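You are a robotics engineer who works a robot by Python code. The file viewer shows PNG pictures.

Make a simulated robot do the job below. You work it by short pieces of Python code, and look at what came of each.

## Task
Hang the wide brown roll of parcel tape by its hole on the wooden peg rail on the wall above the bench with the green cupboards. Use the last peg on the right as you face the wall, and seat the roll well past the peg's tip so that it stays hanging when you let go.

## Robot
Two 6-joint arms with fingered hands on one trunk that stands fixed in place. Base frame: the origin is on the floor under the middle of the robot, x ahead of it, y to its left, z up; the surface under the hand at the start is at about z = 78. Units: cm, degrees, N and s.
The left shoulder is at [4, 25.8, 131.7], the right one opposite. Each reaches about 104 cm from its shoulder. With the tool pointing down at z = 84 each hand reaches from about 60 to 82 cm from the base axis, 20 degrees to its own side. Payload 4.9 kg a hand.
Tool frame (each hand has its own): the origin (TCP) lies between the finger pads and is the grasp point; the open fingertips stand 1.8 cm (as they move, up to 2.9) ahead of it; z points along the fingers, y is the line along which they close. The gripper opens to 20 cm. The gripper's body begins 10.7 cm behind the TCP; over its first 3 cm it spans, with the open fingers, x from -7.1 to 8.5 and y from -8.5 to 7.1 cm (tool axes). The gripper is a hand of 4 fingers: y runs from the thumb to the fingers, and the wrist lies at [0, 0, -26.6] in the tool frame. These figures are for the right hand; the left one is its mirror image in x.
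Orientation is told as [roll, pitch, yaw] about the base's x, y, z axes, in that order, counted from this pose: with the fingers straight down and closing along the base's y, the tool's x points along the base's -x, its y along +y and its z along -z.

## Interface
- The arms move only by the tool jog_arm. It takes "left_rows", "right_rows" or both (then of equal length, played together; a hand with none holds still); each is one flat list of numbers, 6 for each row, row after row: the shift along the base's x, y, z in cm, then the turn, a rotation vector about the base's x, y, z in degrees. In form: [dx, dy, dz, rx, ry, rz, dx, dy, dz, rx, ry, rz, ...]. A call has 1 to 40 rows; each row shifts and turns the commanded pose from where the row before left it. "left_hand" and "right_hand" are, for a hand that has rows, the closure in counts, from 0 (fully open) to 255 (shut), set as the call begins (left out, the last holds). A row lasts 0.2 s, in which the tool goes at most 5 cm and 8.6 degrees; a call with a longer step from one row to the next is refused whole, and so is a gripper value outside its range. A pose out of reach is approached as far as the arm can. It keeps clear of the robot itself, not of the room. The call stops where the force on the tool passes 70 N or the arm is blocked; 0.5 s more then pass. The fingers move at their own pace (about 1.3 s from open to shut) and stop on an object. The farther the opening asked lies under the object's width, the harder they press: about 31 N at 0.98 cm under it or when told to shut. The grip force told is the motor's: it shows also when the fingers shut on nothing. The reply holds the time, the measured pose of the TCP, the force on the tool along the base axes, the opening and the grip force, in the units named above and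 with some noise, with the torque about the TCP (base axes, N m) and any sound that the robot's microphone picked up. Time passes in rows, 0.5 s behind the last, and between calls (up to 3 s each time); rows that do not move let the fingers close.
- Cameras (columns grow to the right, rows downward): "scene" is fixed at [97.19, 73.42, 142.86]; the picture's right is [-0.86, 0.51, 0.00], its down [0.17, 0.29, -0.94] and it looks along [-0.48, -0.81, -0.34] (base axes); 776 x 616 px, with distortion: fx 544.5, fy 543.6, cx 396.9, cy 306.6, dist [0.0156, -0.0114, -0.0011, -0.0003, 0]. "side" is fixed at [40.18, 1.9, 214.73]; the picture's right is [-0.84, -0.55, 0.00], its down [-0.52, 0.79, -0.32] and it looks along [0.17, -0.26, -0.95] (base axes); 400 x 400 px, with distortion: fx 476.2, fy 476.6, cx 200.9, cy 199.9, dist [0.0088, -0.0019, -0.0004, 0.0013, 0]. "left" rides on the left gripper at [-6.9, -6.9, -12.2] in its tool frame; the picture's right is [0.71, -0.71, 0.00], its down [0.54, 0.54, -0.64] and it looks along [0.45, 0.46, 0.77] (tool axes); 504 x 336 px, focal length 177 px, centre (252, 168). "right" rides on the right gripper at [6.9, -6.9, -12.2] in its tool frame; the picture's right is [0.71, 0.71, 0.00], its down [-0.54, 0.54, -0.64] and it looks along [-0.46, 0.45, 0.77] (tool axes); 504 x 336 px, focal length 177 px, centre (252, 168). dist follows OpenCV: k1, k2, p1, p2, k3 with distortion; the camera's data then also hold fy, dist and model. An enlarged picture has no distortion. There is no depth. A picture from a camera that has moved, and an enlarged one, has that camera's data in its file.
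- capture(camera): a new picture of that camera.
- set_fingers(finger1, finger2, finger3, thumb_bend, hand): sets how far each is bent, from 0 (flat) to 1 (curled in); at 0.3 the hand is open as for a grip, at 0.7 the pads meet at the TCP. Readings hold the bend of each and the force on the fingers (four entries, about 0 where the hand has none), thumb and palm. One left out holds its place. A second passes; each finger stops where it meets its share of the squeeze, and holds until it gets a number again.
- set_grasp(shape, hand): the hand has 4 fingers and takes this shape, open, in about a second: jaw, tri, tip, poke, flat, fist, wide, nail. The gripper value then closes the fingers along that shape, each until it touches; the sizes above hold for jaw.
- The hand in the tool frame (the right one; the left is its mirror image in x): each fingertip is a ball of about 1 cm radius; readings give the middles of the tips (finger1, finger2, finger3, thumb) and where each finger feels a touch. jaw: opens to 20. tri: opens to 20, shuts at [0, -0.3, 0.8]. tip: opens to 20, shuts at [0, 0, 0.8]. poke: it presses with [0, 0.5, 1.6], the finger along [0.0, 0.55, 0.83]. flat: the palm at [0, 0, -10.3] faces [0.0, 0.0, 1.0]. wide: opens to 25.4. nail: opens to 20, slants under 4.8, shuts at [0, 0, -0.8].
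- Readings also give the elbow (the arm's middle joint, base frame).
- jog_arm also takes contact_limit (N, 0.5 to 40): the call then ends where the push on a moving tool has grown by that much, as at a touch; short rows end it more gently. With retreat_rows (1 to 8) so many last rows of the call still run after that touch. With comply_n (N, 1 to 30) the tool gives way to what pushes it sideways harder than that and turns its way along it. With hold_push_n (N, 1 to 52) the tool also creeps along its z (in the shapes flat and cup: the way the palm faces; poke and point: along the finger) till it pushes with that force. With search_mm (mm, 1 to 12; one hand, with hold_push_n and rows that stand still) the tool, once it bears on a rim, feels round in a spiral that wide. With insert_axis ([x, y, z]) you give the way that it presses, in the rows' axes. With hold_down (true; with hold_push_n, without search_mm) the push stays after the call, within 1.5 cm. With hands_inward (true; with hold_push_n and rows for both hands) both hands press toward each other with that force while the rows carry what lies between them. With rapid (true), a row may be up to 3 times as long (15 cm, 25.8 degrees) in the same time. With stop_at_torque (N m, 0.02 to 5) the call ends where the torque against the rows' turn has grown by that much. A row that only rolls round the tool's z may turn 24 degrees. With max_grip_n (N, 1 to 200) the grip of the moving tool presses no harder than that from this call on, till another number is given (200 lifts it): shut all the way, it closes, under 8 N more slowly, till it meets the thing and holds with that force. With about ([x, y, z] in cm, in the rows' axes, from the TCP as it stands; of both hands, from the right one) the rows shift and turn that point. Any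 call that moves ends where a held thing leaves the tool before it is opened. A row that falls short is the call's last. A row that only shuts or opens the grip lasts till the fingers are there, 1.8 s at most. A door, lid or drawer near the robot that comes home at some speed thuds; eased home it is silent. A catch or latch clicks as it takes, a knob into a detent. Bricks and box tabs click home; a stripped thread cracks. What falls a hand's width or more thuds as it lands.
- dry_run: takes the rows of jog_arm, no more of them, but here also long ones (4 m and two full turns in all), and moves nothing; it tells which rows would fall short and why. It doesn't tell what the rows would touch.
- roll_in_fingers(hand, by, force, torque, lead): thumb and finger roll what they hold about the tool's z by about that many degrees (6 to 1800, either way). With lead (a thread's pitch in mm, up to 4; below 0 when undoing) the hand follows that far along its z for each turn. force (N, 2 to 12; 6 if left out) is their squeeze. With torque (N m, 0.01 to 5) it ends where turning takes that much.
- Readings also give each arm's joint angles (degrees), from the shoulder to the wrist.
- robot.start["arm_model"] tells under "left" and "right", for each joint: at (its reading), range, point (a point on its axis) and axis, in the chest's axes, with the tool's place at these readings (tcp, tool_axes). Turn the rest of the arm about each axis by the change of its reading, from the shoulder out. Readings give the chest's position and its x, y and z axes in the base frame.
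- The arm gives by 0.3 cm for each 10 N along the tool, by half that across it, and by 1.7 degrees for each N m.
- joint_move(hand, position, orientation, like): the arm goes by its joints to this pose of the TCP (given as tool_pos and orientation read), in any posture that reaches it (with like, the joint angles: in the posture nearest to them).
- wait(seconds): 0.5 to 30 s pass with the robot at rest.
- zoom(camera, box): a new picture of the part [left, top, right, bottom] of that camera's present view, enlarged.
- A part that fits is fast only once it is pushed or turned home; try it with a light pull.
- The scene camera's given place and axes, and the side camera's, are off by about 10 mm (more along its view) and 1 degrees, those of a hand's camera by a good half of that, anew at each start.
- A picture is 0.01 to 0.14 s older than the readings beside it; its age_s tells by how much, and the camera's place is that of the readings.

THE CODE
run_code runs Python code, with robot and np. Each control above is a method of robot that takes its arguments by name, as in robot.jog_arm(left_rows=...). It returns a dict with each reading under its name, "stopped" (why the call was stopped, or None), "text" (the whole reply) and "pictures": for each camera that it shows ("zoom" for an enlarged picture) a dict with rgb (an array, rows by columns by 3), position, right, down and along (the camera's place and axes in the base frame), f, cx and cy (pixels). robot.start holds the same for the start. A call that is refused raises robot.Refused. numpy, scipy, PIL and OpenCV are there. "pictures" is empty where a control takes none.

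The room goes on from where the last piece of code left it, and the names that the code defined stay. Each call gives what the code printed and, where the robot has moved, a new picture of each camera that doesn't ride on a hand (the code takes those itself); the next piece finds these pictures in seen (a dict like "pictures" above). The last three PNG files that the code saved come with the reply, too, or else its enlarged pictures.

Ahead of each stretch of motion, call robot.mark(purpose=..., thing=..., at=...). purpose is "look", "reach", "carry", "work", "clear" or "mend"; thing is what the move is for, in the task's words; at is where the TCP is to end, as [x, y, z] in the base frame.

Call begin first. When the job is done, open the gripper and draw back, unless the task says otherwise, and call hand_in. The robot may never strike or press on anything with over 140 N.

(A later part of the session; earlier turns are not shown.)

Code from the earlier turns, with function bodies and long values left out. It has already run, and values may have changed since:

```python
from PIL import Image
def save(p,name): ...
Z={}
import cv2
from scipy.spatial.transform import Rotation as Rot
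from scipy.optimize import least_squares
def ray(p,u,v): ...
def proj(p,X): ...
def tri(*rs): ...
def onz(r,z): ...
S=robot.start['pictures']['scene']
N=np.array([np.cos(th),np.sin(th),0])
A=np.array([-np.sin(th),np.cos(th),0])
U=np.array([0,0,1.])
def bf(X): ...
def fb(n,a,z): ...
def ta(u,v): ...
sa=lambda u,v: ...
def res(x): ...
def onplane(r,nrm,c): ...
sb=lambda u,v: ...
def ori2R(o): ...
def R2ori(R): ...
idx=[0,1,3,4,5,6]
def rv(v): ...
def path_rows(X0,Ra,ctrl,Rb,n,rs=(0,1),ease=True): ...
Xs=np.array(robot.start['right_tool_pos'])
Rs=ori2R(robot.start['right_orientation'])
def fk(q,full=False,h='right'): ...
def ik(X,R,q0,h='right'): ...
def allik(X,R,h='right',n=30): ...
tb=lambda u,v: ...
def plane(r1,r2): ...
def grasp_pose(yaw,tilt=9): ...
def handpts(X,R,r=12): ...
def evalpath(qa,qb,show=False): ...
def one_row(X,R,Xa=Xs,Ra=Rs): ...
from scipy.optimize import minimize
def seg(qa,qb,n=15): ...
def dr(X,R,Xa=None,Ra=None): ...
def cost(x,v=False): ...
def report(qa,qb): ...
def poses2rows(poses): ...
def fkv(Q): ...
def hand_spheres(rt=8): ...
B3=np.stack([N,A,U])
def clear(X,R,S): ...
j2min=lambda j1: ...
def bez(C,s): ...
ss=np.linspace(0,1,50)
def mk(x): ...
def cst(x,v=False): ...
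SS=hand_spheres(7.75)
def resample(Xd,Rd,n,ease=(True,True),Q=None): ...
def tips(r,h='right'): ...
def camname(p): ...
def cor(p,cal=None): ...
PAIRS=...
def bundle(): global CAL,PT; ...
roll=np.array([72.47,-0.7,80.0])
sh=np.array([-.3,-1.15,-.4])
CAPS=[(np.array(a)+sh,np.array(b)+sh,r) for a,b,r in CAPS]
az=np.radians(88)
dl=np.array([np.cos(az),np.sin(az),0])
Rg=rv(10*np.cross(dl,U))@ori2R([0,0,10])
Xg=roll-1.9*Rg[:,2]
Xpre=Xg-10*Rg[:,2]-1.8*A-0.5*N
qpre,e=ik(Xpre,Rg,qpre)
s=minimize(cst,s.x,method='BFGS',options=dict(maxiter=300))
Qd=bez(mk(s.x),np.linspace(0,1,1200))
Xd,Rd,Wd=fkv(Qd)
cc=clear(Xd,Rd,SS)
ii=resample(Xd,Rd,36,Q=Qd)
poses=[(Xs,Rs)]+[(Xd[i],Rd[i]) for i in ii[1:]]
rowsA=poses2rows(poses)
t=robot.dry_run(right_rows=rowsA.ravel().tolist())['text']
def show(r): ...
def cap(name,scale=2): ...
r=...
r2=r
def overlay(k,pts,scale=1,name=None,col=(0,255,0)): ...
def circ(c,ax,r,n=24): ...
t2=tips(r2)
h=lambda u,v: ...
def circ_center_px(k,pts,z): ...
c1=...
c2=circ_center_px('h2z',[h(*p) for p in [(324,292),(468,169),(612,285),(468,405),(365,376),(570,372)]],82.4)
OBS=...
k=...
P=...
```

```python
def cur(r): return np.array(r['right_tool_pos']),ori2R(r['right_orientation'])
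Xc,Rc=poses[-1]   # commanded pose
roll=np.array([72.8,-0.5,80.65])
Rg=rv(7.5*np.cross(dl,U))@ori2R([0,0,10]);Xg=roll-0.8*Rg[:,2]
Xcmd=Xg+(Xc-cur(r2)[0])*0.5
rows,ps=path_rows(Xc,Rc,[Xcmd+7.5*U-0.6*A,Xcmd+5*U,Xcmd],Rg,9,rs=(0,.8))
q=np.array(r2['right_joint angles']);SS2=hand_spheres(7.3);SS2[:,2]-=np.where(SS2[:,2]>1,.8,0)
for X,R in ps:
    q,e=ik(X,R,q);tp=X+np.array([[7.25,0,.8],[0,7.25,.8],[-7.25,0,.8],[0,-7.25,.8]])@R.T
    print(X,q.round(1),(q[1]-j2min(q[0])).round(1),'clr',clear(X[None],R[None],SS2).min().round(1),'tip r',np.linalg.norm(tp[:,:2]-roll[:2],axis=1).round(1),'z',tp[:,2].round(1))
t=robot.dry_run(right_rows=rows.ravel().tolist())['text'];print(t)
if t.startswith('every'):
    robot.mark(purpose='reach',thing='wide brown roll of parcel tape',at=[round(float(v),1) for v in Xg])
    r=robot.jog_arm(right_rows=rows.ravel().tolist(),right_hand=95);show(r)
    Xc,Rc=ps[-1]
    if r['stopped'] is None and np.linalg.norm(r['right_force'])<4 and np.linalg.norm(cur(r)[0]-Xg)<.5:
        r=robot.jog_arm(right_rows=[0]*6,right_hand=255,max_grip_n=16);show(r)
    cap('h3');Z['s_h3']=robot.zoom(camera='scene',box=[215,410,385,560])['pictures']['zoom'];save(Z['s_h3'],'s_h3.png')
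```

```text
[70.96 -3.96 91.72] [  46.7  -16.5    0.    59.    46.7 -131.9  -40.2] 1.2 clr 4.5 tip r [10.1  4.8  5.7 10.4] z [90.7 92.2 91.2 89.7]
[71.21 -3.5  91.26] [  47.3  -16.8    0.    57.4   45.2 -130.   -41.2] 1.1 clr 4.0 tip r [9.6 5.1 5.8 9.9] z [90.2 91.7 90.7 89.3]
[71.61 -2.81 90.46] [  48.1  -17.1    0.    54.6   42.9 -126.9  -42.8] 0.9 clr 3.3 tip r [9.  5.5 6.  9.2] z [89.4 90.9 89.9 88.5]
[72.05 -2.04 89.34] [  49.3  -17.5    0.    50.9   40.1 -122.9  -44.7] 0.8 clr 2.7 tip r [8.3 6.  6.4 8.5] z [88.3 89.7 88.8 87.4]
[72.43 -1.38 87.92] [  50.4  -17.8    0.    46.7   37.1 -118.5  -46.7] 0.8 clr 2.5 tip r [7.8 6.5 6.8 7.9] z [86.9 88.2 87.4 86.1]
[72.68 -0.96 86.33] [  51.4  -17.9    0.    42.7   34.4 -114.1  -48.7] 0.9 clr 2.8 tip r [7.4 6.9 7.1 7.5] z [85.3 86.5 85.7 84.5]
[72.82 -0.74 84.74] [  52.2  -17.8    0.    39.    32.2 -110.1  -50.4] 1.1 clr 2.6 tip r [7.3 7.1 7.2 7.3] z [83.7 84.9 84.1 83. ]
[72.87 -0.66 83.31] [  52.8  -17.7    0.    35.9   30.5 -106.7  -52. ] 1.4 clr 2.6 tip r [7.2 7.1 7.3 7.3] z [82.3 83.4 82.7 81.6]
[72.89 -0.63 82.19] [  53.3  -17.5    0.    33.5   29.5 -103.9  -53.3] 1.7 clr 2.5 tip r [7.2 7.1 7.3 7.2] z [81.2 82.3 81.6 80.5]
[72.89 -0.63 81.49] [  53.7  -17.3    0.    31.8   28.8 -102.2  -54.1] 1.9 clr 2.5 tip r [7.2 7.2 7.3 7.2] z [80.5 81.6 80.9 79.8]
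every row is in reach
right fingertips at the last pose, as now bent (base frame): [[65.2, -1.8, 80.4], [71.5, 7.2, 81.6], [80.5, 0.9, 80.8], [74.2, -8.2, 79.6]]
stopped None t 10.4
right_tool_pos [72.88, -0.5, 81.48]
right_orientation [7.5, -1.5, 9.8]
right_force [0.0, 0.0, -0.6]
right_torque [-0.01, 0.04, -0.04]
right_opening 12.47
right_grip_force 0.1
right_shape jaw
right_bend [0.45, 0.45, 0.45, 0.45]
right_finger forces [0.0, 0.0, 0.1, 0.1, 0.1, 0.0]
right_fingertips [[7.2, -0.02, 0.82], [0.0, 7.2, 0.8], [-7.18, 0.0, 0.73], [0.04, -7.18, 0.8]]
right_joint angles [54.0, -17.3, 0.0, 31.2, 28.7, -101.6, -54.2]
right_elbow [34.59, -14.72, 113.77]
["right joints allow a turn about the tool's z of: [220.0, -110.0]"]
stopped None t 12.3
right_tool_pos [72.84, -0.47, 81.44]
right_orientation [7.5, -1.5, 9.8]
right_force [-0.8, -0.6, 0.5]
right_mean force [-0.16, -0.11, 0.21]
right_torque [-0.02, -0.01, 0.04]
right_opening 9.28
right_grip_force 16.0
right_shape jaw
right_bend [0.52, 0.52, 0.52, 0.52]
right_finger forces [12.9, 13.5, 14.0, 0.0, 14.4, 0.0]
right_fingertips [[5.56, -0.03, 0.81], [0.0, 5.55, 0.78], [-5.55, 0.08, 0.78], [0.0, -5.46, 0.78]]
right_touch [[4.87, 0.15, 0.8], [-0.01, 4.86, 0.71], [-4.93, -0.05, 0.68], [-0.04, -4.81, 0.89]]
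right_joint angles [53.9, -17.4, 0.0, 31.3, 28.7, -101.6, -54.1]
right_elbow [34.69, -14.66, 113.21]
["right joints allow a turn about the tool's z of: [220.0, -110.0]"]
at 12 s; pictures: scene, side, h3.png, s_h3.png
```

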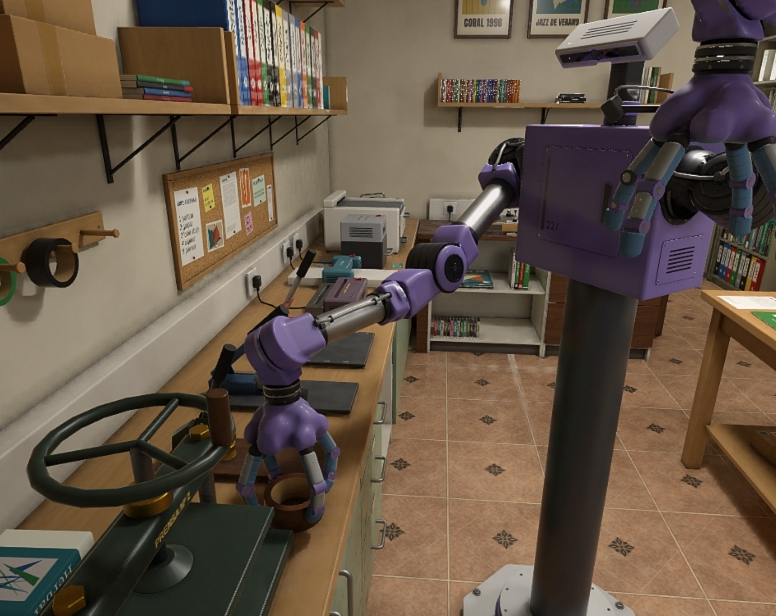

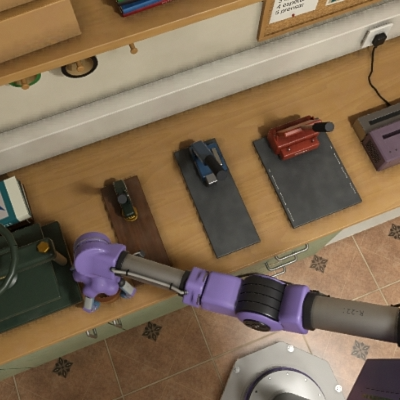

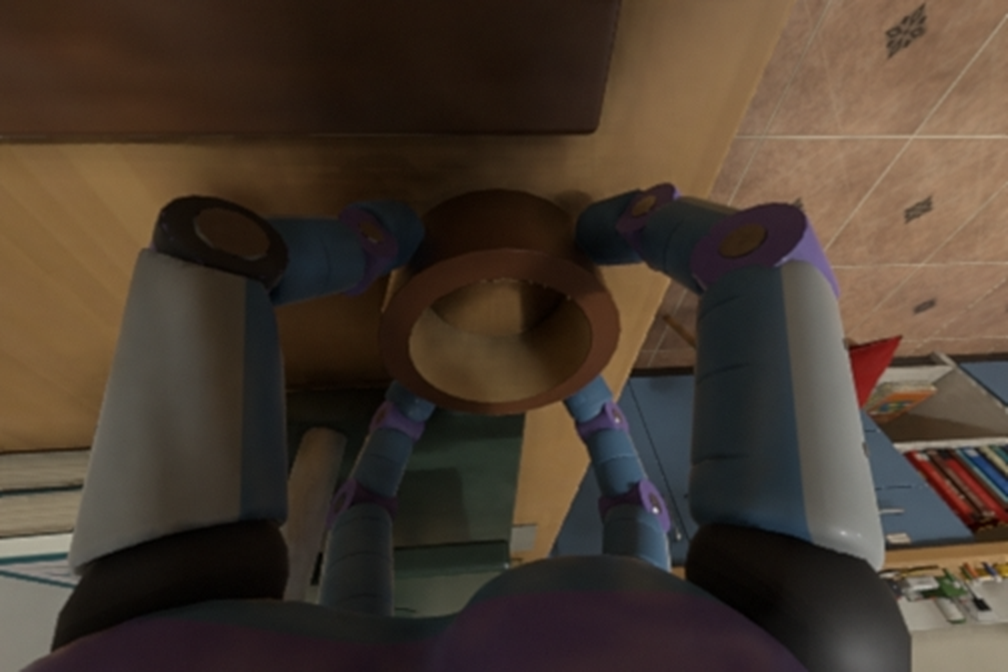

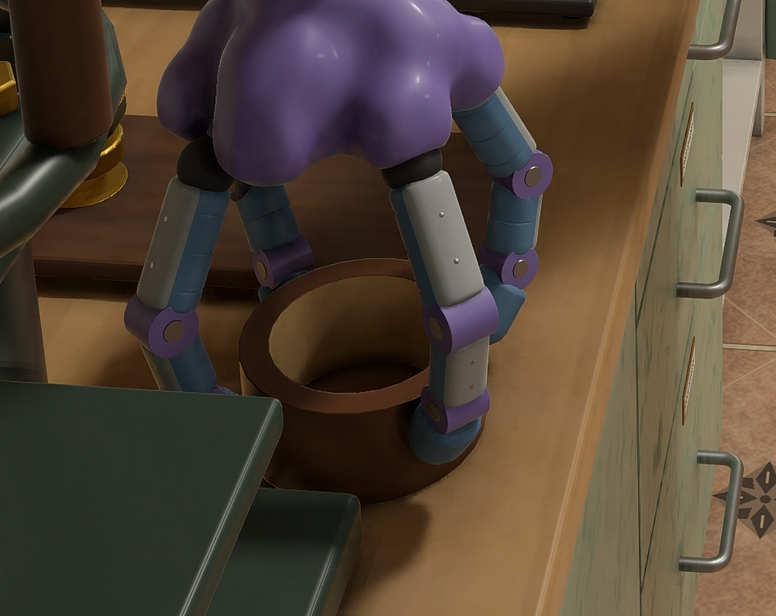

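```python
rg=r;Xh,Rh=cur(rg)
ax_t=Rh.T@(-U);near_t=Rh.T@(np.array([72.8,-0.5,82.56])-Xh);WID=4.5;ctr_t=near_t+ax_t*WID/2
print(ax_t,near_t,ctr_t)
Z['s_peg2']=robot.zoom(camera='scene',box=[60,200,140,264])['pictures']['zoom'];save(Z['s_peg2'],'s_peg2.png')
e=[onz(ray(cor(S),*uv),78.1) for uv in [(326,615),(400,300),(418,222)]];print('edge dir',np.degrees(np.arctan2(*(e[0]-e[2])[[1,0]])))
tip=PT['peg'];print('base',bf(onplane(ray(cor(Z['s_peg']),390,202),A,tip@A)))
Rp=rv(-90*A)@Rh
Xpp=fb(97.5-WID/2,tip@A,119.0)-Rp@ctr_t
Xp=fb(107.3-WID/2,tip@A,117.1)-Rp@ctr_t
qg=np.array(rg['right_joint angles'])
qpp,e=ik(Xpp,Rp,[26,5,0,93,-37,-42,-80]);print(Xpp,qpp,e);print(Xp,ik(Xp,Rp,qpp))
SS=np.r_[hand_spheres(5.6),np.c_[circ(ctr_t+ax_t*1.2,ax_t,3.9,10),np.full(10,1.5)]]
CAPS[3]=(np.array([70.3,50.3,97.5]),np.array([70.3,80,97.5]),3.2)
def mk(x): 
    C=np.zeros((6,7));C[0]=qg;C[5]=qpp;C[1:5][:,idx]=x.reshape(4,6);return C
def cst(x,v=False):
    Q=bez(mk(x),ss);X,R,W=fkv(Q);dX=np.diff(X,axis=0)
    w=Rot.from_matrix(R[1:]@R[:-1].transpose(0,2,1)).as_rotvec()
    c=clear(X,R,SS);p=lambda z:(np.maximum(0,z)**2).sum()
    marg=np.array([8,6,8,8,3,3,6,6])[:,None]
    Cc=(X+R@ctr_t)@B3.T;off=np.hypot(Cc[:,0]-60,Cc[:,1]-41.24)
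    pen=p(marg-c)+p(j2min(Q[:,0])+1.7-Q[:,1])+p(Q[:,3]-130)+p(np.abs(Q[:,5])-148)+p(25+Q[:,5])+3*p(np.minimum(off*3.5,7)-(Cc[:,2]-80.3))
    E=49*((dX**2).sum()+(15*w**2).sum()*15)/100+49**3*(np.diff(dX,axis=0)**2).sum()/3000+49*(np.diff(Q,axis=0)**2).sum()/6000
    d=dX[-1]/np.linalg.norm(dX[-1]);d0=dX[0]/np.linalg.norm(dX[0])
    if v: print('L',np.linalg.norm(dX,axis=1).sum(),'rot',np.degrees(np.linalg.norm(w,axis=1).sum()),'pen',pen,'clear',c.min(1),'enddir',bf(d),'d0',bf(d0))
    return E+pen+40*(1-d@N)+60*(1-d0[2])
x0=np.array([qg+[-2,0,0,25,15,-25,12],[40,-8,0,90,50,-130,-40],[20,5,0,120,10,-80,-60],qpp+[-8,-3,0,15,10,-10,0]])[:,idx].ravel()
s=minimize(cst,x0,method='BFGS',options=dict(maxiter=300));cst(s.x,True)
Qd=bez(mk(s.x),np.linspace(0,1,1200));Xd,Rd,Wd=fkv(Qd);cc=clear(Xd,Rd,SS)
ii=resample(Xd,Rd,26,Q=Qd)
for k,i in enumerate(ii): print(k,bf(Xd[i]).round(1),bf(Rd[i][:,2]),Qd[i].round(0),cc[:,i].min().round(1),(Qd[i,1]-j2min(Qd[i,0])).round(1))
print(Xd[0],Xh,Xc)
posesB=[(Xc,Rc)]+[(Xd[i]+(Xc-Xd[0])*(1-i/1199),Rd[i]) for i in ii[1:]]
rowsB=poses2rows(posesB);print(rowsB[:3])
print(np.linalg.norm(rowsB[:,:3],axis=1).max().round(1),np.linalg.norm(rowsB[:,3:],axis=1).max().round(1))
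print(robot.dry_run(right_rows=rowsB.ravel().tolist())['text'])
```

```text
[ 0.03 -0.13  0.99] [ 0.02  0.12 -1.11] [ 0.07 -0.17  1.12]
edge dir 54.61502196825444
base [108.4   12.43 120.24]
[ 84.33 -43.62 119.02] [ 31.28   7.57   0.    92.13 -19.5  -54.18 -86.46] 1.3772477906540126e-10
[ 92.37 -49.22 117.12] (array([ 42.57,  11.41,   0.  ,  69.4 , -24.99, -41.25, -83.16]), np.float64(7.891354032743965e-14))
L 68.39079443088204 rot 109.13901511805165 pen 1.3983747688470318 clear [15.12  5.73 14.47 30.08  2.47  2.66 18.08  8.02] enddir [ 0.96 -0.29  0.04] d0 [-0.01 -0.08  1.  ]
0 [60.1 41.4 81.4] [-0.07  0.11 -0.99] [  54.  -17.    0.   31.   29. -102.  -54.] 2.7 1.9
1 [60.  41.3 82.6] [-0.08  0.12 -0.99] [  53.  -17.    0.   35.   31. -105.  -55.] 2.7 1.8
2 [60.  41.1 84.8] [-0.1   0.15 -0.98] [  51.  -17.    0.   41.   35. -111.  -55.] 2.9 1.7
3 [60.1 40.7 88. ] [-0.11  0.18 -0.98] [  50.  -17.    0.   48.   41. -118.  -55.] 2.9 1.7
4 [60.4 40.3 91.3] [-0.11  0.21 -0.97] [  49.  -17.    0.   54.   45. -124.  -55.] 2.5 1.7
5 [60.9 39.9 94.5] [-0.09  0.24 -0.97] [  49.  -16.    0.   59.   49. -129.  -55.] 3.8 1.7
6 [61.6 39.4 97.8] [-0.06  0.26 -0.96] [  49.  -16.    0.   64.   51. -133.  -54.] 4.0 1.7
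7 [ 62.5  38.8 100.8] [-0.01  0.28 -0.96] [  49.  -16.    0.   69.   52. -136.  -54.] 4.4 1.7
8 [ 63.7  38.1 103.7] [ 0.05  0.3  -0.95] [  49.  -17.    0.   73.   51. -138.  -55.] 5.8 1.6
9 [ 64.9  37.2 106.4] [ 0.12  0.32 -0.94] [  49.  -17.    0.   77.   49. -138.  -56.] 6.5 1.7
10 [ 66.3  36.1 108.7] [ 0.2   0.33 -0.92] [  49.  -16.    0.   80.   47. -138.  -58.] 5.9 1.7
11 [ 67.8  34.7 110.8] [ 0.28  0.33 -0.9 ] [  48.  -16.    0.   84.   43. -137.  -61.] 5.8 2.0
12 [ 69.4  33.2 112.5] [ 0.35  0.33 -0.87] [  47.  -16.    0.   87.   39. -135.  -64.] 5.8 2.3
13 [ 71.1  31.4 113.9] [ 0.43  0.33 -0.84] [  46.  -15.    0.   91.   35. -131.  -67.] 6.2 2.9
14 [ 72.8  29.5 115. ] [ 0.5   0.32 -0.8 ] [  45.  -14.    0.   94.   30. -128.  -70.] 6.4 3.6
15 [ 74.5  27.6 115.8] [ 0.58  0.31 -0.76] [  44.  -12.    0.   96.   26. -123.  -74.] 6.8 4.5
16 [ 76.4  25.6 116.5] [ 0.64  0.29 -0.71] [  42.  -11.    0.   99.   21. -118.  -77.] 7.6 5.7
17 [ 78.2  23.7 117. ] [ 0.71  0.27 -0.65] [  40.   -9.    0.  100.   17. -112.  -80.] 8.9 7.0
18 [ 80.1  21.8 117.5] [ 0.76  0.25 -0.59] [  39.   -7.    0.  102.   13. -106.  -83.] 10.3 8.3
19 [ 82.   20.  117.8] [ 0.82  0.23 -0.53] [ 37.  -5.   0. 103.   9. -99. -86.] 11.7 9.9
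20 [ 83.9  18.3 118.1] [ 0.87  0.2  -0.46] [ 35.  -3.   0. 103.   5. -92. -88.] 13.0 11.6
21 [ 85.9  16.7 118.4] [ 0.91  0.18 -0.38] [ 33.  -0.   0. 102.   1. -84. -89.] 13.4 13.4
22 [ 88.   15.2 118.7] [ 0.94  0.16 -0.3 ] [ 32.   2.   0. 101.  -3. -76. -90.] 14.2 15.4
23 [ 90.2  14.  118.8] [ 0.97  0.14 -0.21] [ 31.   4.   0.  99.  -8. -68. -89.] 15.2 17.4
24 [ 92.1  13.2 118.9] [ 0.98  0.13 -0.15] [ 31.   6.   0.  96. -13. -61. -88.] 15.4 19.0
25 [ 93.4  12.7 119. ] [ 0.99  0.12 -0.1 ] [ 31.   7.   0.  94. -17. -57. -87.] 15.2 20.0
26 [ 94.1  12.5 119. ] [ 0.99  0.11 -0.07] [ 31.   8.   0.  92. -19. -54. -86.] 14.5 20.5
[72.92 -0.43 81.4 ] [72.84 -0.47 81.44] [72.89 -0.63 81.49]
[[-0.06 -0.07  1.15  1.06 -0.08  1.48]
 [-0.13 -0.18  2.28  1.65 -0.37  2.84]
 [-0.13 -0.34  3.16  1.89 -1.08  3.35]]
3.3 5.3
every row is in reach
right fingertips at the last pose, as now bent (base frame): [[82.8, -47.2, 114.9], [86.6, -40.3, 115.0], [87.1, -40.6, 122.8], [83.4, -47.5, 122.7]]
at 12 s; pictures: scene, side, s_peg2.png
```

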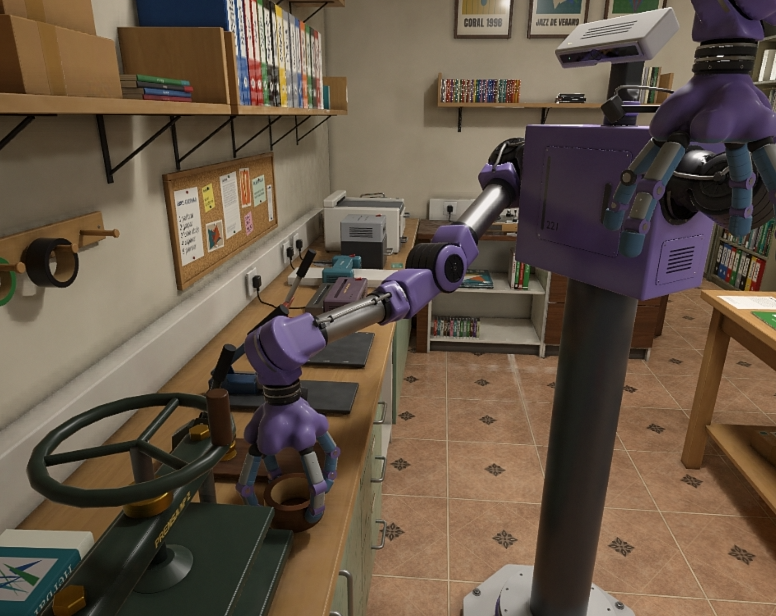

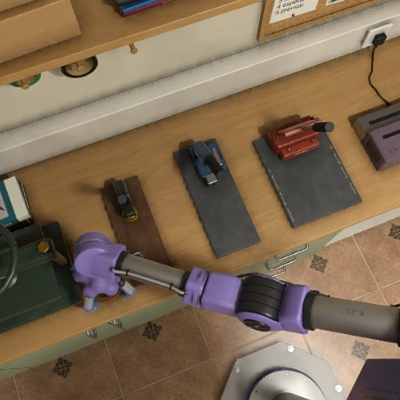

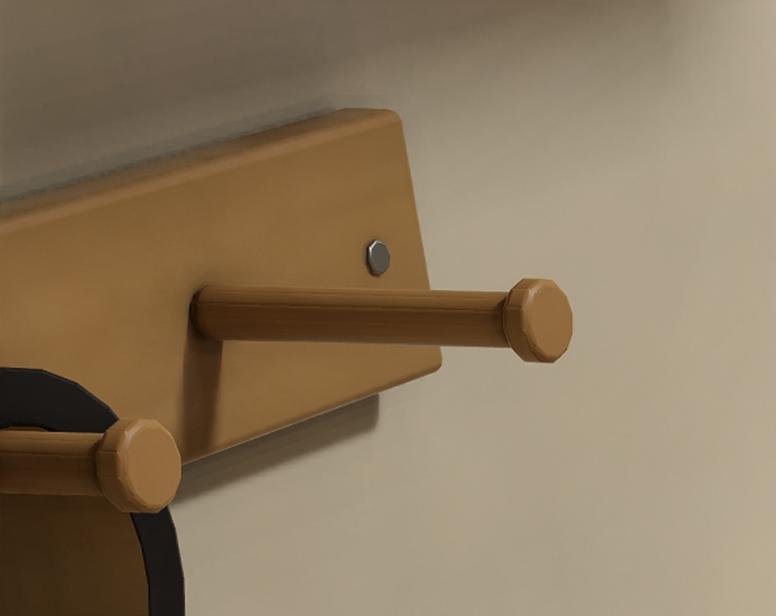

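```python
robot.mark(purpose='carry',thing='wide brown roll of parcel tape',at=[round(float(v),1) for v in Xpp])
r=robot.jog_arm(right_rows=rowsB.ravel().tolist());show(r)
r4=r;Xc,Rc=posesB[-1]
cap('h4')
Z['h4z']=robot.zoom(camera='right',box=[160,70,350,197])['pictures']['zoom']
Z['s_h4']=robot.zoom(camera='scene',box=[60,185,220,312])['pictures']['zoom']
X4,R4=cur(r4)
def rollpts(X,R): 
    a=R@ax_t;c=X+R@near_t
    return np.r_[circ(c,a,4.96),circ(c,a,3.77),circ(c+WID*a,a,4.96)]
P=np.r_[tips(r4),rollpts(X4,R4),[PT['peg'],PT['peg2'],PT['peg']+7.1*N]]
overlay('h4z',P,2);overlay('s_h4',P)
```

```text
stopped None t 18.0
right_tool_pos [84.17, -43.49, 118.82]
right_orientation [-83.9, -45.3, 57.2]
right_force [-0.5, 0.9, -1.4]
right_torque [-0.02, 0.01, 0.04]
right_opening 9.23
right_grip_force 15.8
right_shape jaw
right_bend [0.52, 0.52, 0.52, 0.52]
right_finger forces [13.2, 13.7, 13.9, 0.1, 14.8, 0.0]
right_fingertips [[5.49, -0.04, 0.83], [0.0, 5.55, 0.78], [-5.56, 0.02, 0.74], [0.0, -5.46, 0.78]]
right_touch [[4.91, 0.12, 0.85], [-0.04, 4.78, 0.74], [-4.92, -0.1, 0.73], [-0.15, -4.83, 0.93]]
right_joint angles [31.1, 7.4, 0.0, 92.4, -19.4, -54.3, -86.5]
right_elbow [26.18, -30.45, 101.78]
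["right joints allow a turn about the tool's z of: [250.0, -80.0]"]
at 18 s; pictures: scene, side, h4.png, h4z.png, s_h4.png
```

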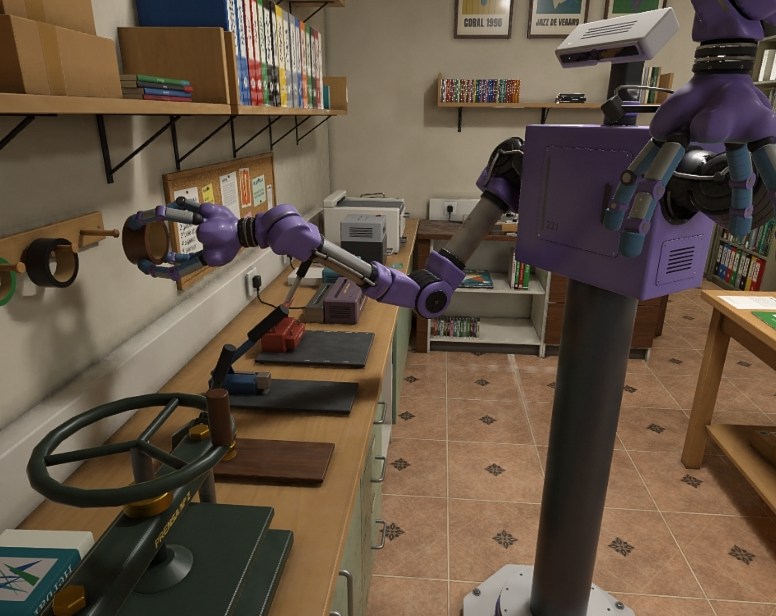

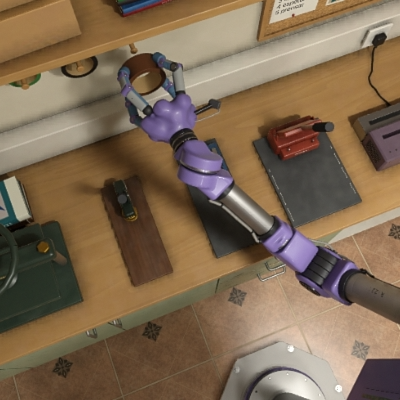

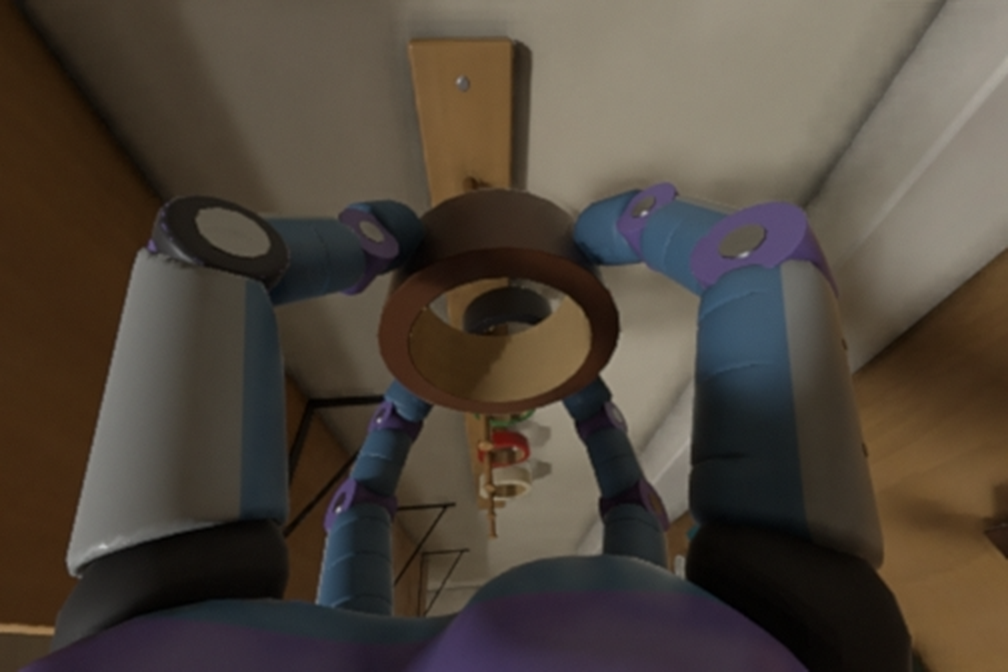

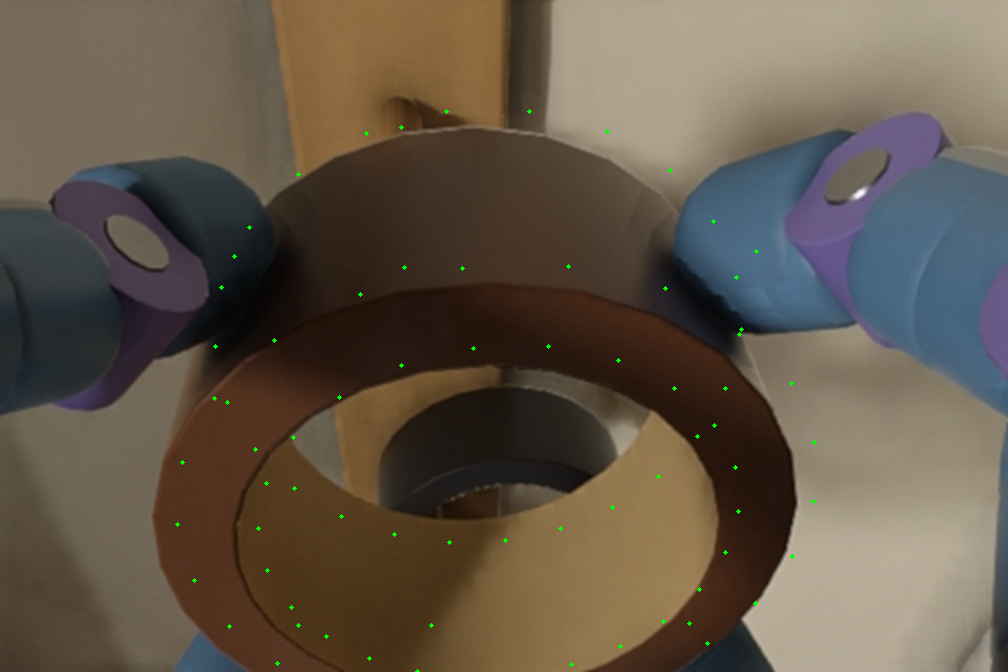

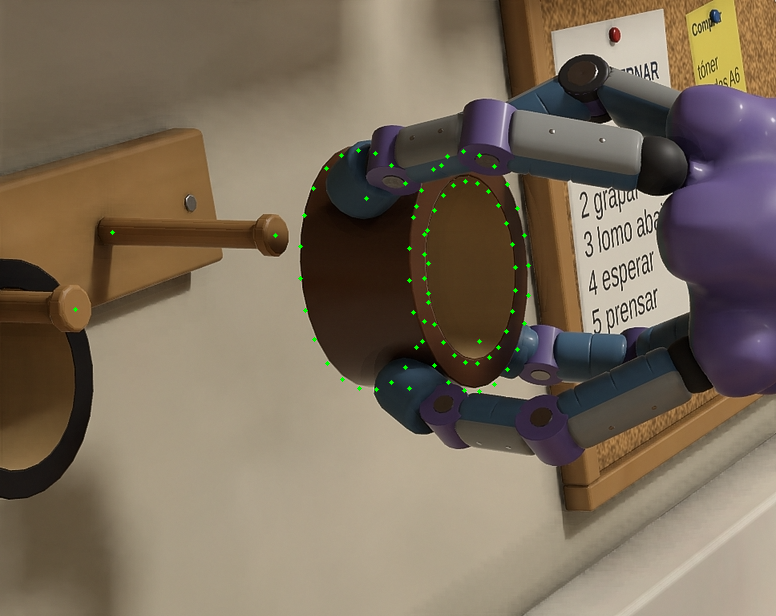

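```python
Z['t_h4']=robot.zoom(camera='side',box=[100,25,200,125])['pictures']['zoom']
PAIRS['screw']=[('s_h4',(190,203),1.5),('h4',h(462,82),.5)]
PAIRS['railtop']=[('s_h4',(199,131),3),('h4',h(412,43),1)]
PAIRS['railbot']=[('s_h4',(221,258),3),('h4',h(512,42),1)]
bundle()
# roll pose from near-face edges in hand and scene pictures
E=[('h4z',[h(*p) for p in [(153,520),(190,410),(300,320),(500,283),(680,328),(770,405),(796,500),(760,600)]],4.96),
   ('h4z',[h(*p) for p in [(237,530),(290,432),(400,376),(490,366),(650,408),(717,515),(668,615),(300,635)]],3.77),
   ('s_h4',[(425,265),(445,186),(468,176),(500,200),(516,270),(497,345),(474,359),(440,328)],3.77)]
def fitroll(E,X,R):
    def f(x):
        a=rv([x[3],x[4],0])@ax_t;a=R@a;c=X+R@x[:3];out=[]
        for k,pts,rad in E:
            for p in pts:
                o,d=ray(cor(Z[k]),*p);P=circ(c,a,rad,360);out.append(np.linalg.norm(np.cross(P-o,d),axis=1).min())
        return np.r_[out,x[3:]*.02]
    s=least_squares(f,np.r_[near_t,0,0],diff_step=1e-2,x_scale=[1,1,1,10,10]);print(s.x,np.abs(s.fun).max());return s.x
x=fitroll(E,X4,R4)
print('near face',bf(X4+R4@x[:3]),'model',bf(X4+R4@near_t),'axis',bf(R4@rv([x[3],x[4],0])@ax_t))
P=np.r_[rollpts(X4,R4),[PT['peg'],PT['peg']+7.1*N]]
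overlay('t_h4',P,2)
d=np.linalg.norm(PT['peg']-S['position']);print('shaft dia',55*d/Z['s_peg2']['f']/1.17,'knob',83*d/Z['s_peg2']['f']/1.17,Z['s_peg2']['f'])
```

```text
{'scene': array([ 0.6 , -0.12, -0.96,  0.21,  0.09, -0.1 ]), 'side': array([ 0.86, -0.6 , -0.45, -0.09,  0.06,  0.11]), 'right': array([ 0.05, -0.16, -0.17,  0.16,  0.07, -0.01])} rms 0.71 max 2.4
roll [72.8  -0.51 82.58] [60.   41.24 82.58] [0.09 0.11 0.11]
peg [ 89.96 -47.58 120.26] [101.    12.44 120.26] [0.11 0.2  0.13]
peg2 [ 97.59 -36.97 120.25] [101.19  25.52 120.25] [0.1  0.2  0.13]
platen [78.94  8.31 87.81] [59.99 51.98 87.81] [0.15 0.19 0.19]
nut [86.55  0.62 99.86] [70.63 50.02 99.86] [0.14 0.21 0.21]
lever [ 76.54 -19.87 102.91] [ 74.14  27.5  102.91] [0.15 0.22 0.23]
board [65.74 -4.79 79.84] [56.66 33.68 79.84] [0.13 0.14 0.18]
board2 [ 59.13 -14.22  79.76] [56.63 22.17 79.76] [0.18 0.23 0.22]
blue [ 59.45 -39.32 100.75] [ 71.26   1.76 100.75] [0.17 0.26 0.29]
red [ 42.48 -62.73 107.45] [ 70.72 -27.14 107.45] [0.21 0.35 0.35]
base [75.74  6.49 80.69] [58.4  48.65 80.69] [0.17 0.19 0.22]
screw [ 92.52 -56.95 120.29] [108.47   6.23 120.29] [0.11 0.15 0.1 ]
railtop [ 91.64 -58.55 123.02] [108.65   4.41 123.02] [0.15 0.19 0.13]
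railbot [ 91.65 -58.54 117.36] [108.66   4.42 117.36] [0.15 0.19 0.13]
[-0.32  0.02 -1.27 -0.64  1.03] 0.07518551648195432
near face [ 92.64  12.59 119.13] model [ 92.79  12.44 118.81] axis [ 1.   -0.   -0.02]
shaft dia 1.1061042155974954 knob 1.669211816265311 5240.5
at 18 s; pictures: t_h4.png
```

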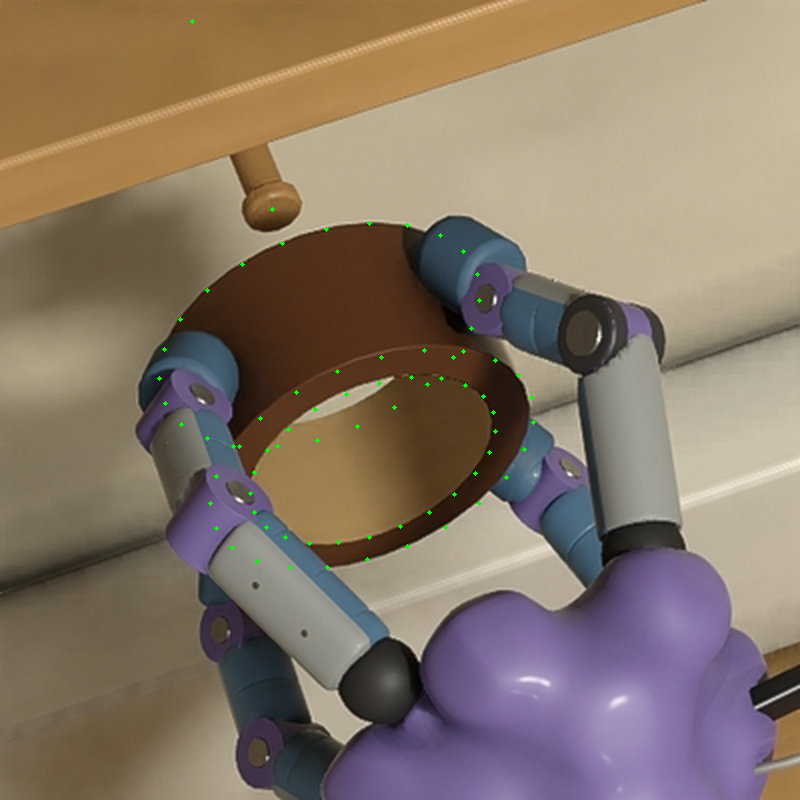

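```python
st=[(1.0,0,0),(2.5,-.05,0),(4.5,-.1,-.1),(6.5,-.15,-.25),(8.2,-.15,-.45),(9.5,-.15,-.7),(10.2,-.15,-1.0),(10.55,-.15,-1.3),(10.6,-.15,-1.55),(10.6,-.15,-1.75),(10.6,-.15,-1.9),(10.6,-.15,-2.05),(10.6,-.15,-2.2)]
Pp=np.array([np.zeros(3)]+[fb(*p) for p in st]);rows=np.c_[np.diff(Pp,axis=0),np.zeros((len(st),3))]
t=robot.dry_run(right_rows=rows.ravel().tolist())['text'];print(t)
if t.startswith('every'):
    robot.mark(purpose='carry',thing='wide brown roll of parcel tape',at=[round(float(v),1) for v in X4+Pp[-2]])
    r=robot.jog_arm(right_rows=rows.ravel().tolist(),contact_limit=3);show(r)
    r5=r;X5,R5=cur(r5);print('moved',bf(X5-X4))
    cap('h5')
    Z['s_h5']=robot.zoom(camera='scene',box=[30,190,170,301])['pictures']['zoom'];save(Z['s_h5'],'s_h5.png')
    Z['t_h5']=robot.zoom(camera='side',box=[90,15,190,115])['pictures']['zoom'];Image.fromarray(Z['t_h5']['rgb']).resize((800,800),Image.LANCZOS).save('t_h5.png')
```

```text
every row is in reach
right fingertips at the last pose, as now bent (base frame): [[91.5, -53.4, 112.8], [95.2, -46.5, 112.8], [95.7, -46.8, 120.7], [92.0, -53.7, 120.5]]
stopped None t 23.5
right_tool_pos [92.93, -49.62, 116.89]
right_orientation [-84.0, -45.4, 57.3]
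right_force [-0.2, 0.1, 1.0]
right_torque [-0.02, -0.06, 0.0]
right_opening 9.21
right_grip_force 16.3
right_shape jaw
right_bend [0.52, 0.52, 0.52, 0.52]
right_finger forces [13.2, 13.1, 14.6, 0.1, 17.0, 0.0]
right_fingertips [[5.47, -0.06, 0.87], [0.03, 5.47, 0.74], [-5.58, -0.15, 0.81], [-0.03, -5.61, 0.82]]
right_touch [[4.91, -0.02, 0.78], [0.0, 4.67, 0.72], [-4.94, -0.23, 0.75], [-0.1, -4.9, 0.89]]
right_joint angles [43.5, 11.8, 0.0, 67.4, -25.6, -39.9, -82.8]
right_elbow [31.64, -33.06, 107.31]
["right joints allow a turn about the tool's z of: [250.0, -90.0]"]
moved [10.69 -0.02 -1.93]
at 24 s; pictures: scene, side, h5.png, s_h5.png, t_h5.png
```

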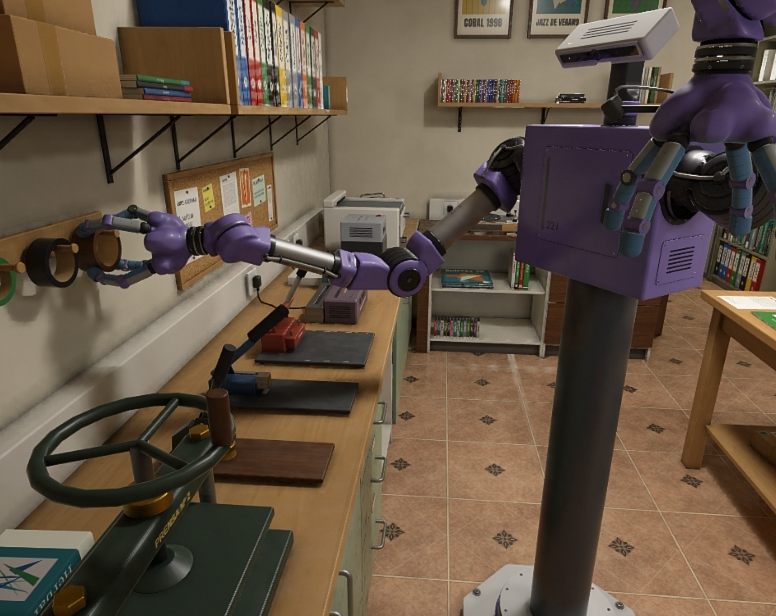

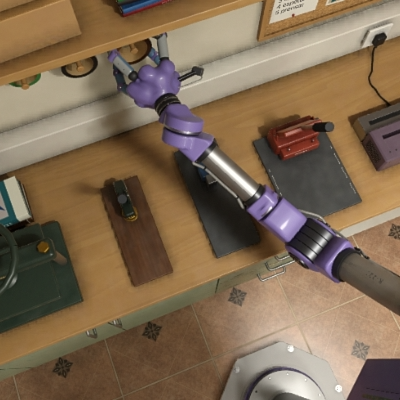

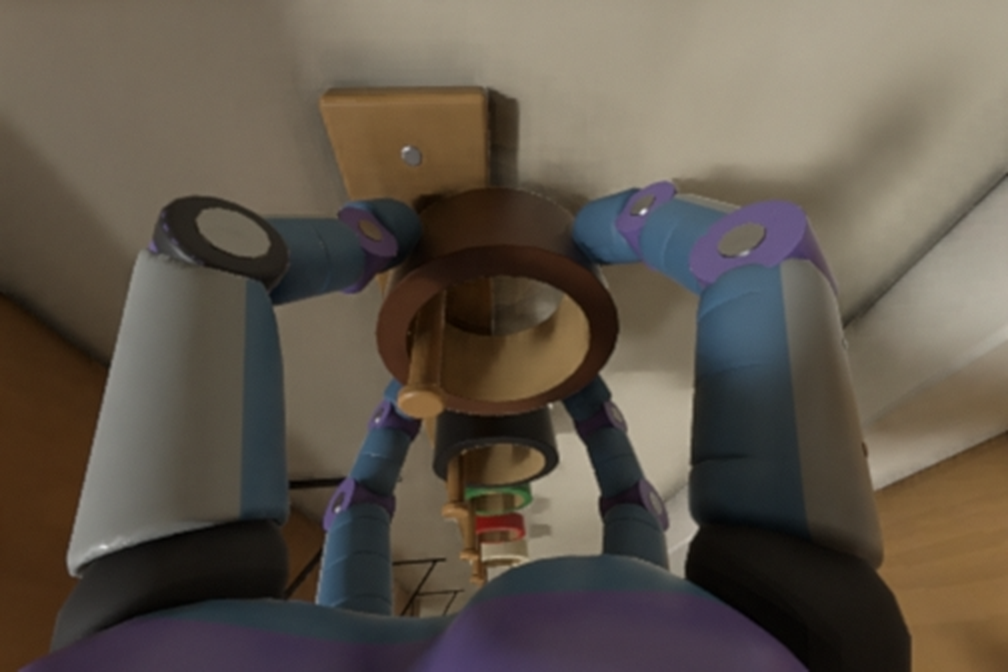

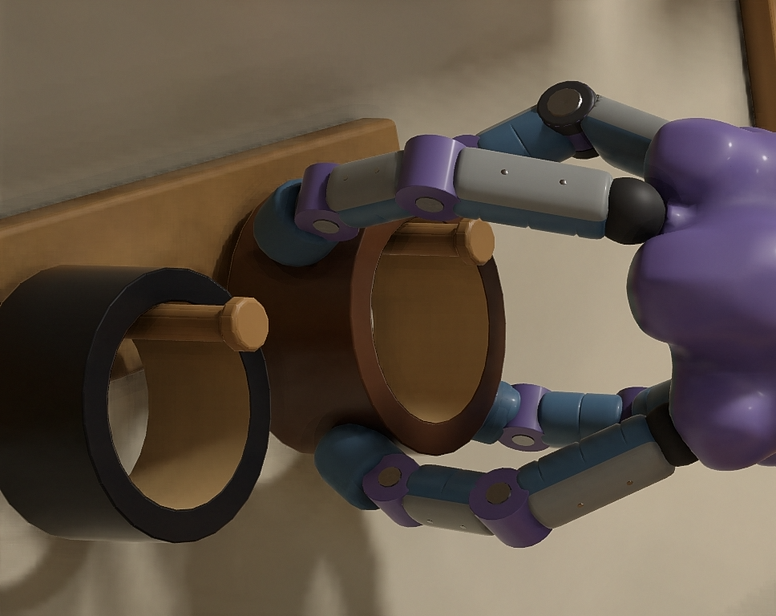

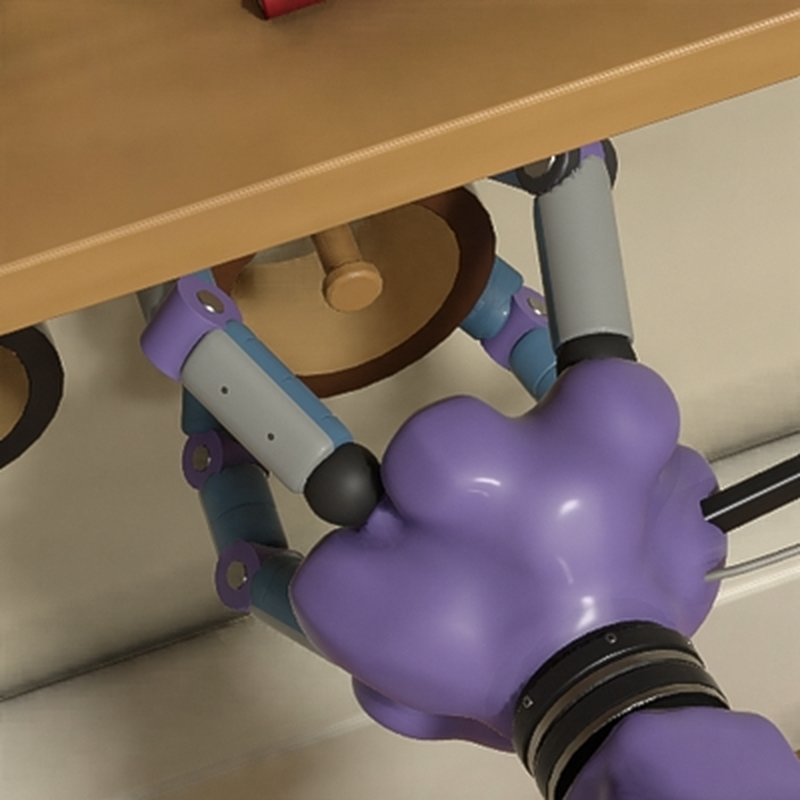

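```python
steps=[0,1.2,2.4,3.4,3.8,3.6,2.6,1.2]
rows=np.array([np.r_[-d*N,0,0,0] for d in steps])
t=robot.dry_run(right_rows=rows.ravel().tolist())['text'];print(t)
if t.startswith('every'):
    robot.mark(purpose='clear',thing='wide brown roll of parcel tape',at=[round(float(v),1) for v in X5-sum(steps)*N])
    r=robot.jog_arm(right_rows=rows.ravel().tolist(),right_hand=0);show(r)
    cap('h6')
    Z['s_h6']=robot.zoom(camera='scene',box=[0,190,150,320])['pictures']['zoom'];save(Z['s_h6'],'s_h6.png')
    Z['t_h6']=robot.zoom(camera='side',box=[55,5,175,125])['pictures']['zoom'];Image.fromarray(Z['t_h6']['rgb']).resize((800,800),Image.LANCZOS).save('t_h6.png')
```

```text
every row is in reach
right fingertips at the last pose, as now bent (base frame): [[76.5, -43.0, 112.8], [80.1, -36.1, 112.9], [80.8, -36.5, 120.7], [77.0, -43.4, 120.6]]
stopped None t 26.8
right_tool_pos [77.88, -39.49, 116.95]
right_orientation [-83.9, -45.3, 57.3]
right_force [0.4, -0.1, 0.2]
right_torque [0.0, 0.01, 0.0]
right_opening 20.0
right_grip_force 0.1
right_shape jaw
right_bend [0.3, 0.3, 0.3, 0.3]
right_finger forces [0.1, 0.0, 0.1, 0.1, 0.0, 0.0]
right_fingertips [[10.95, 0.02, 0.78], [0.01, 10.92, 0.8], [-11.02, -0.08, 0.77], [0.05, -10.99, 0.85]]
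right_joint angles [21.1, 1.9, 0.0, 105.0, -22.8, -56.7, -87.9]
right_elbow [20.49, -26.94, 98.15]
["right joints allow a turn about the tool's z of: [260.0, -80.0]"]
at 27 s; pictures: scene, side, h6.png, s_h6.png, t_h6.png
```

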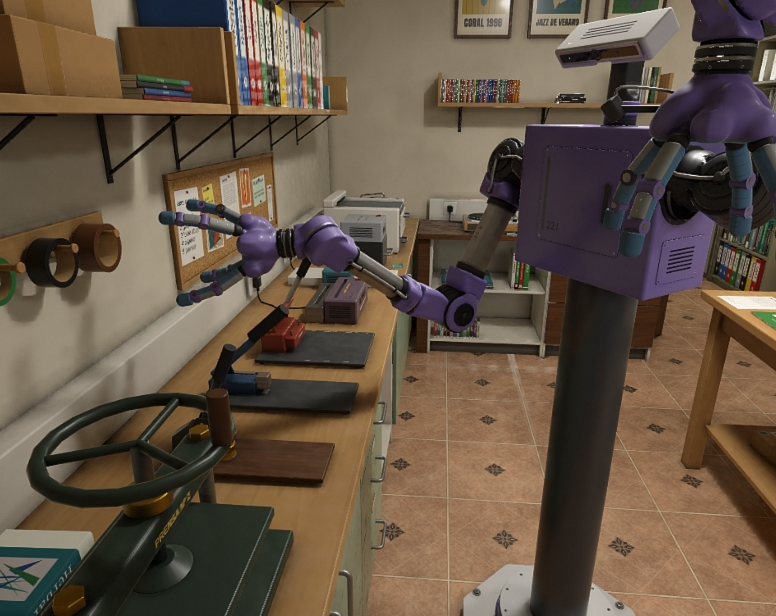

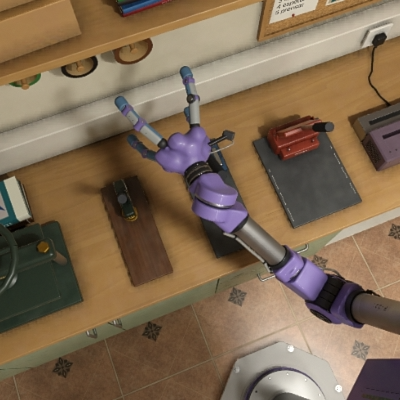

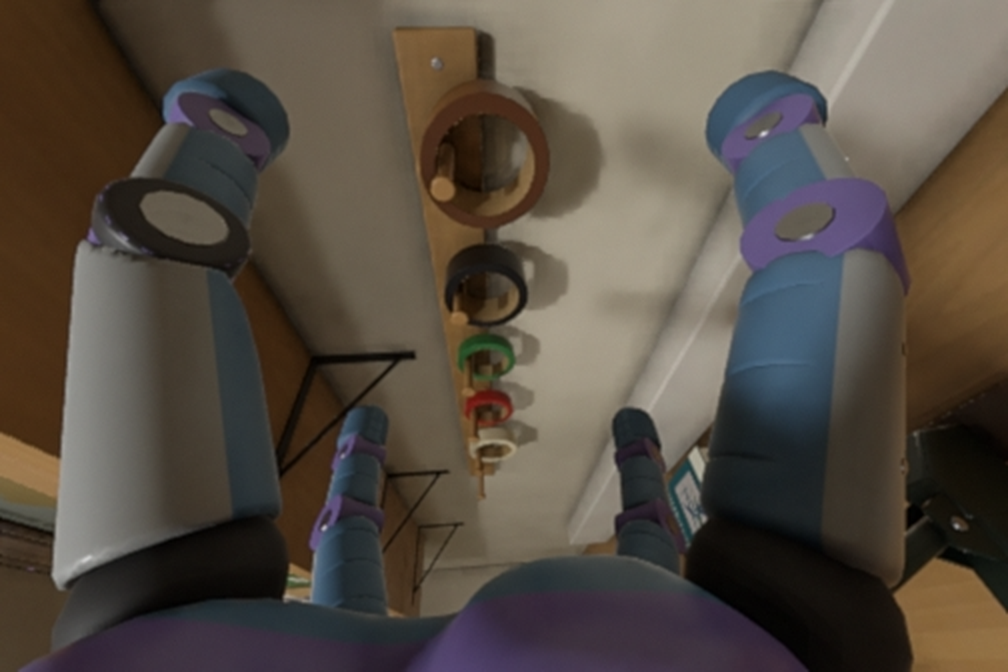

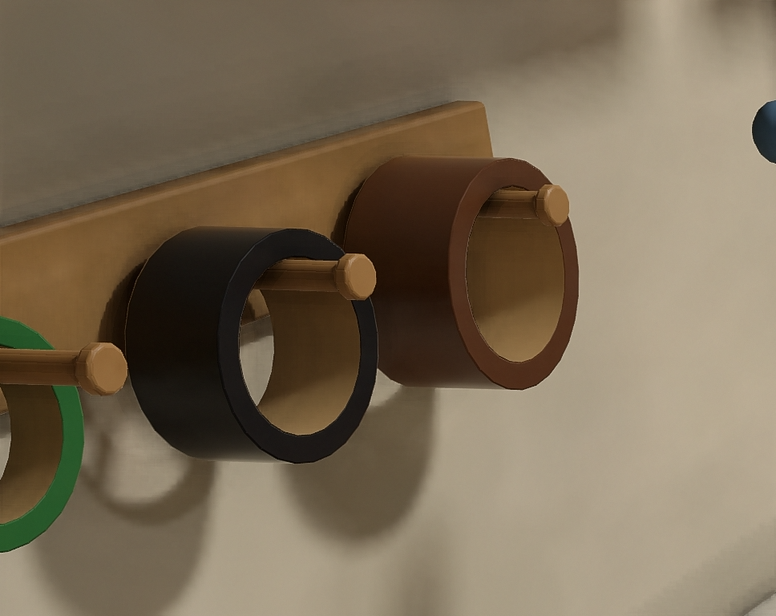

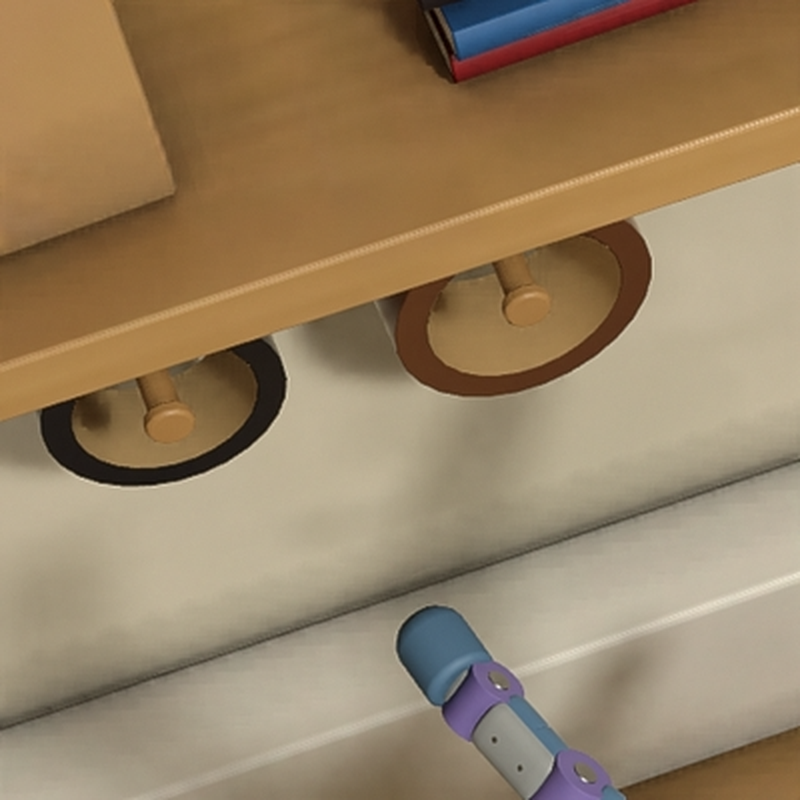

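```python
Z['s_h7']=robot.zoom(camera='scene',box=[0,190,150,320])['pictures']['zoom'];save(Z['s_h7'],'s_h7.png')
c,e=tri(ray(cor(Z['s_h6']),515,273),ray(cor(Z['t_h6']),*h(524,302)))
print('front face centre',bf(c),e,'behind tip by',round((c-PT['peg'])@N,1))
g=lambda k:cv2.GaussianBlur(Z[k]['rgb'].astype(float),(7,7),0)[140:400,330:600]
print('change',np.abs(g('s_h7')-g('s_h6')).mean())
```

```text
front face centre [103.54  12.12 117.16] [0.04, 0.04] behind tip by 2.5
change 0.27562672614145595
at 27 s; pictures: s_h7.png
```

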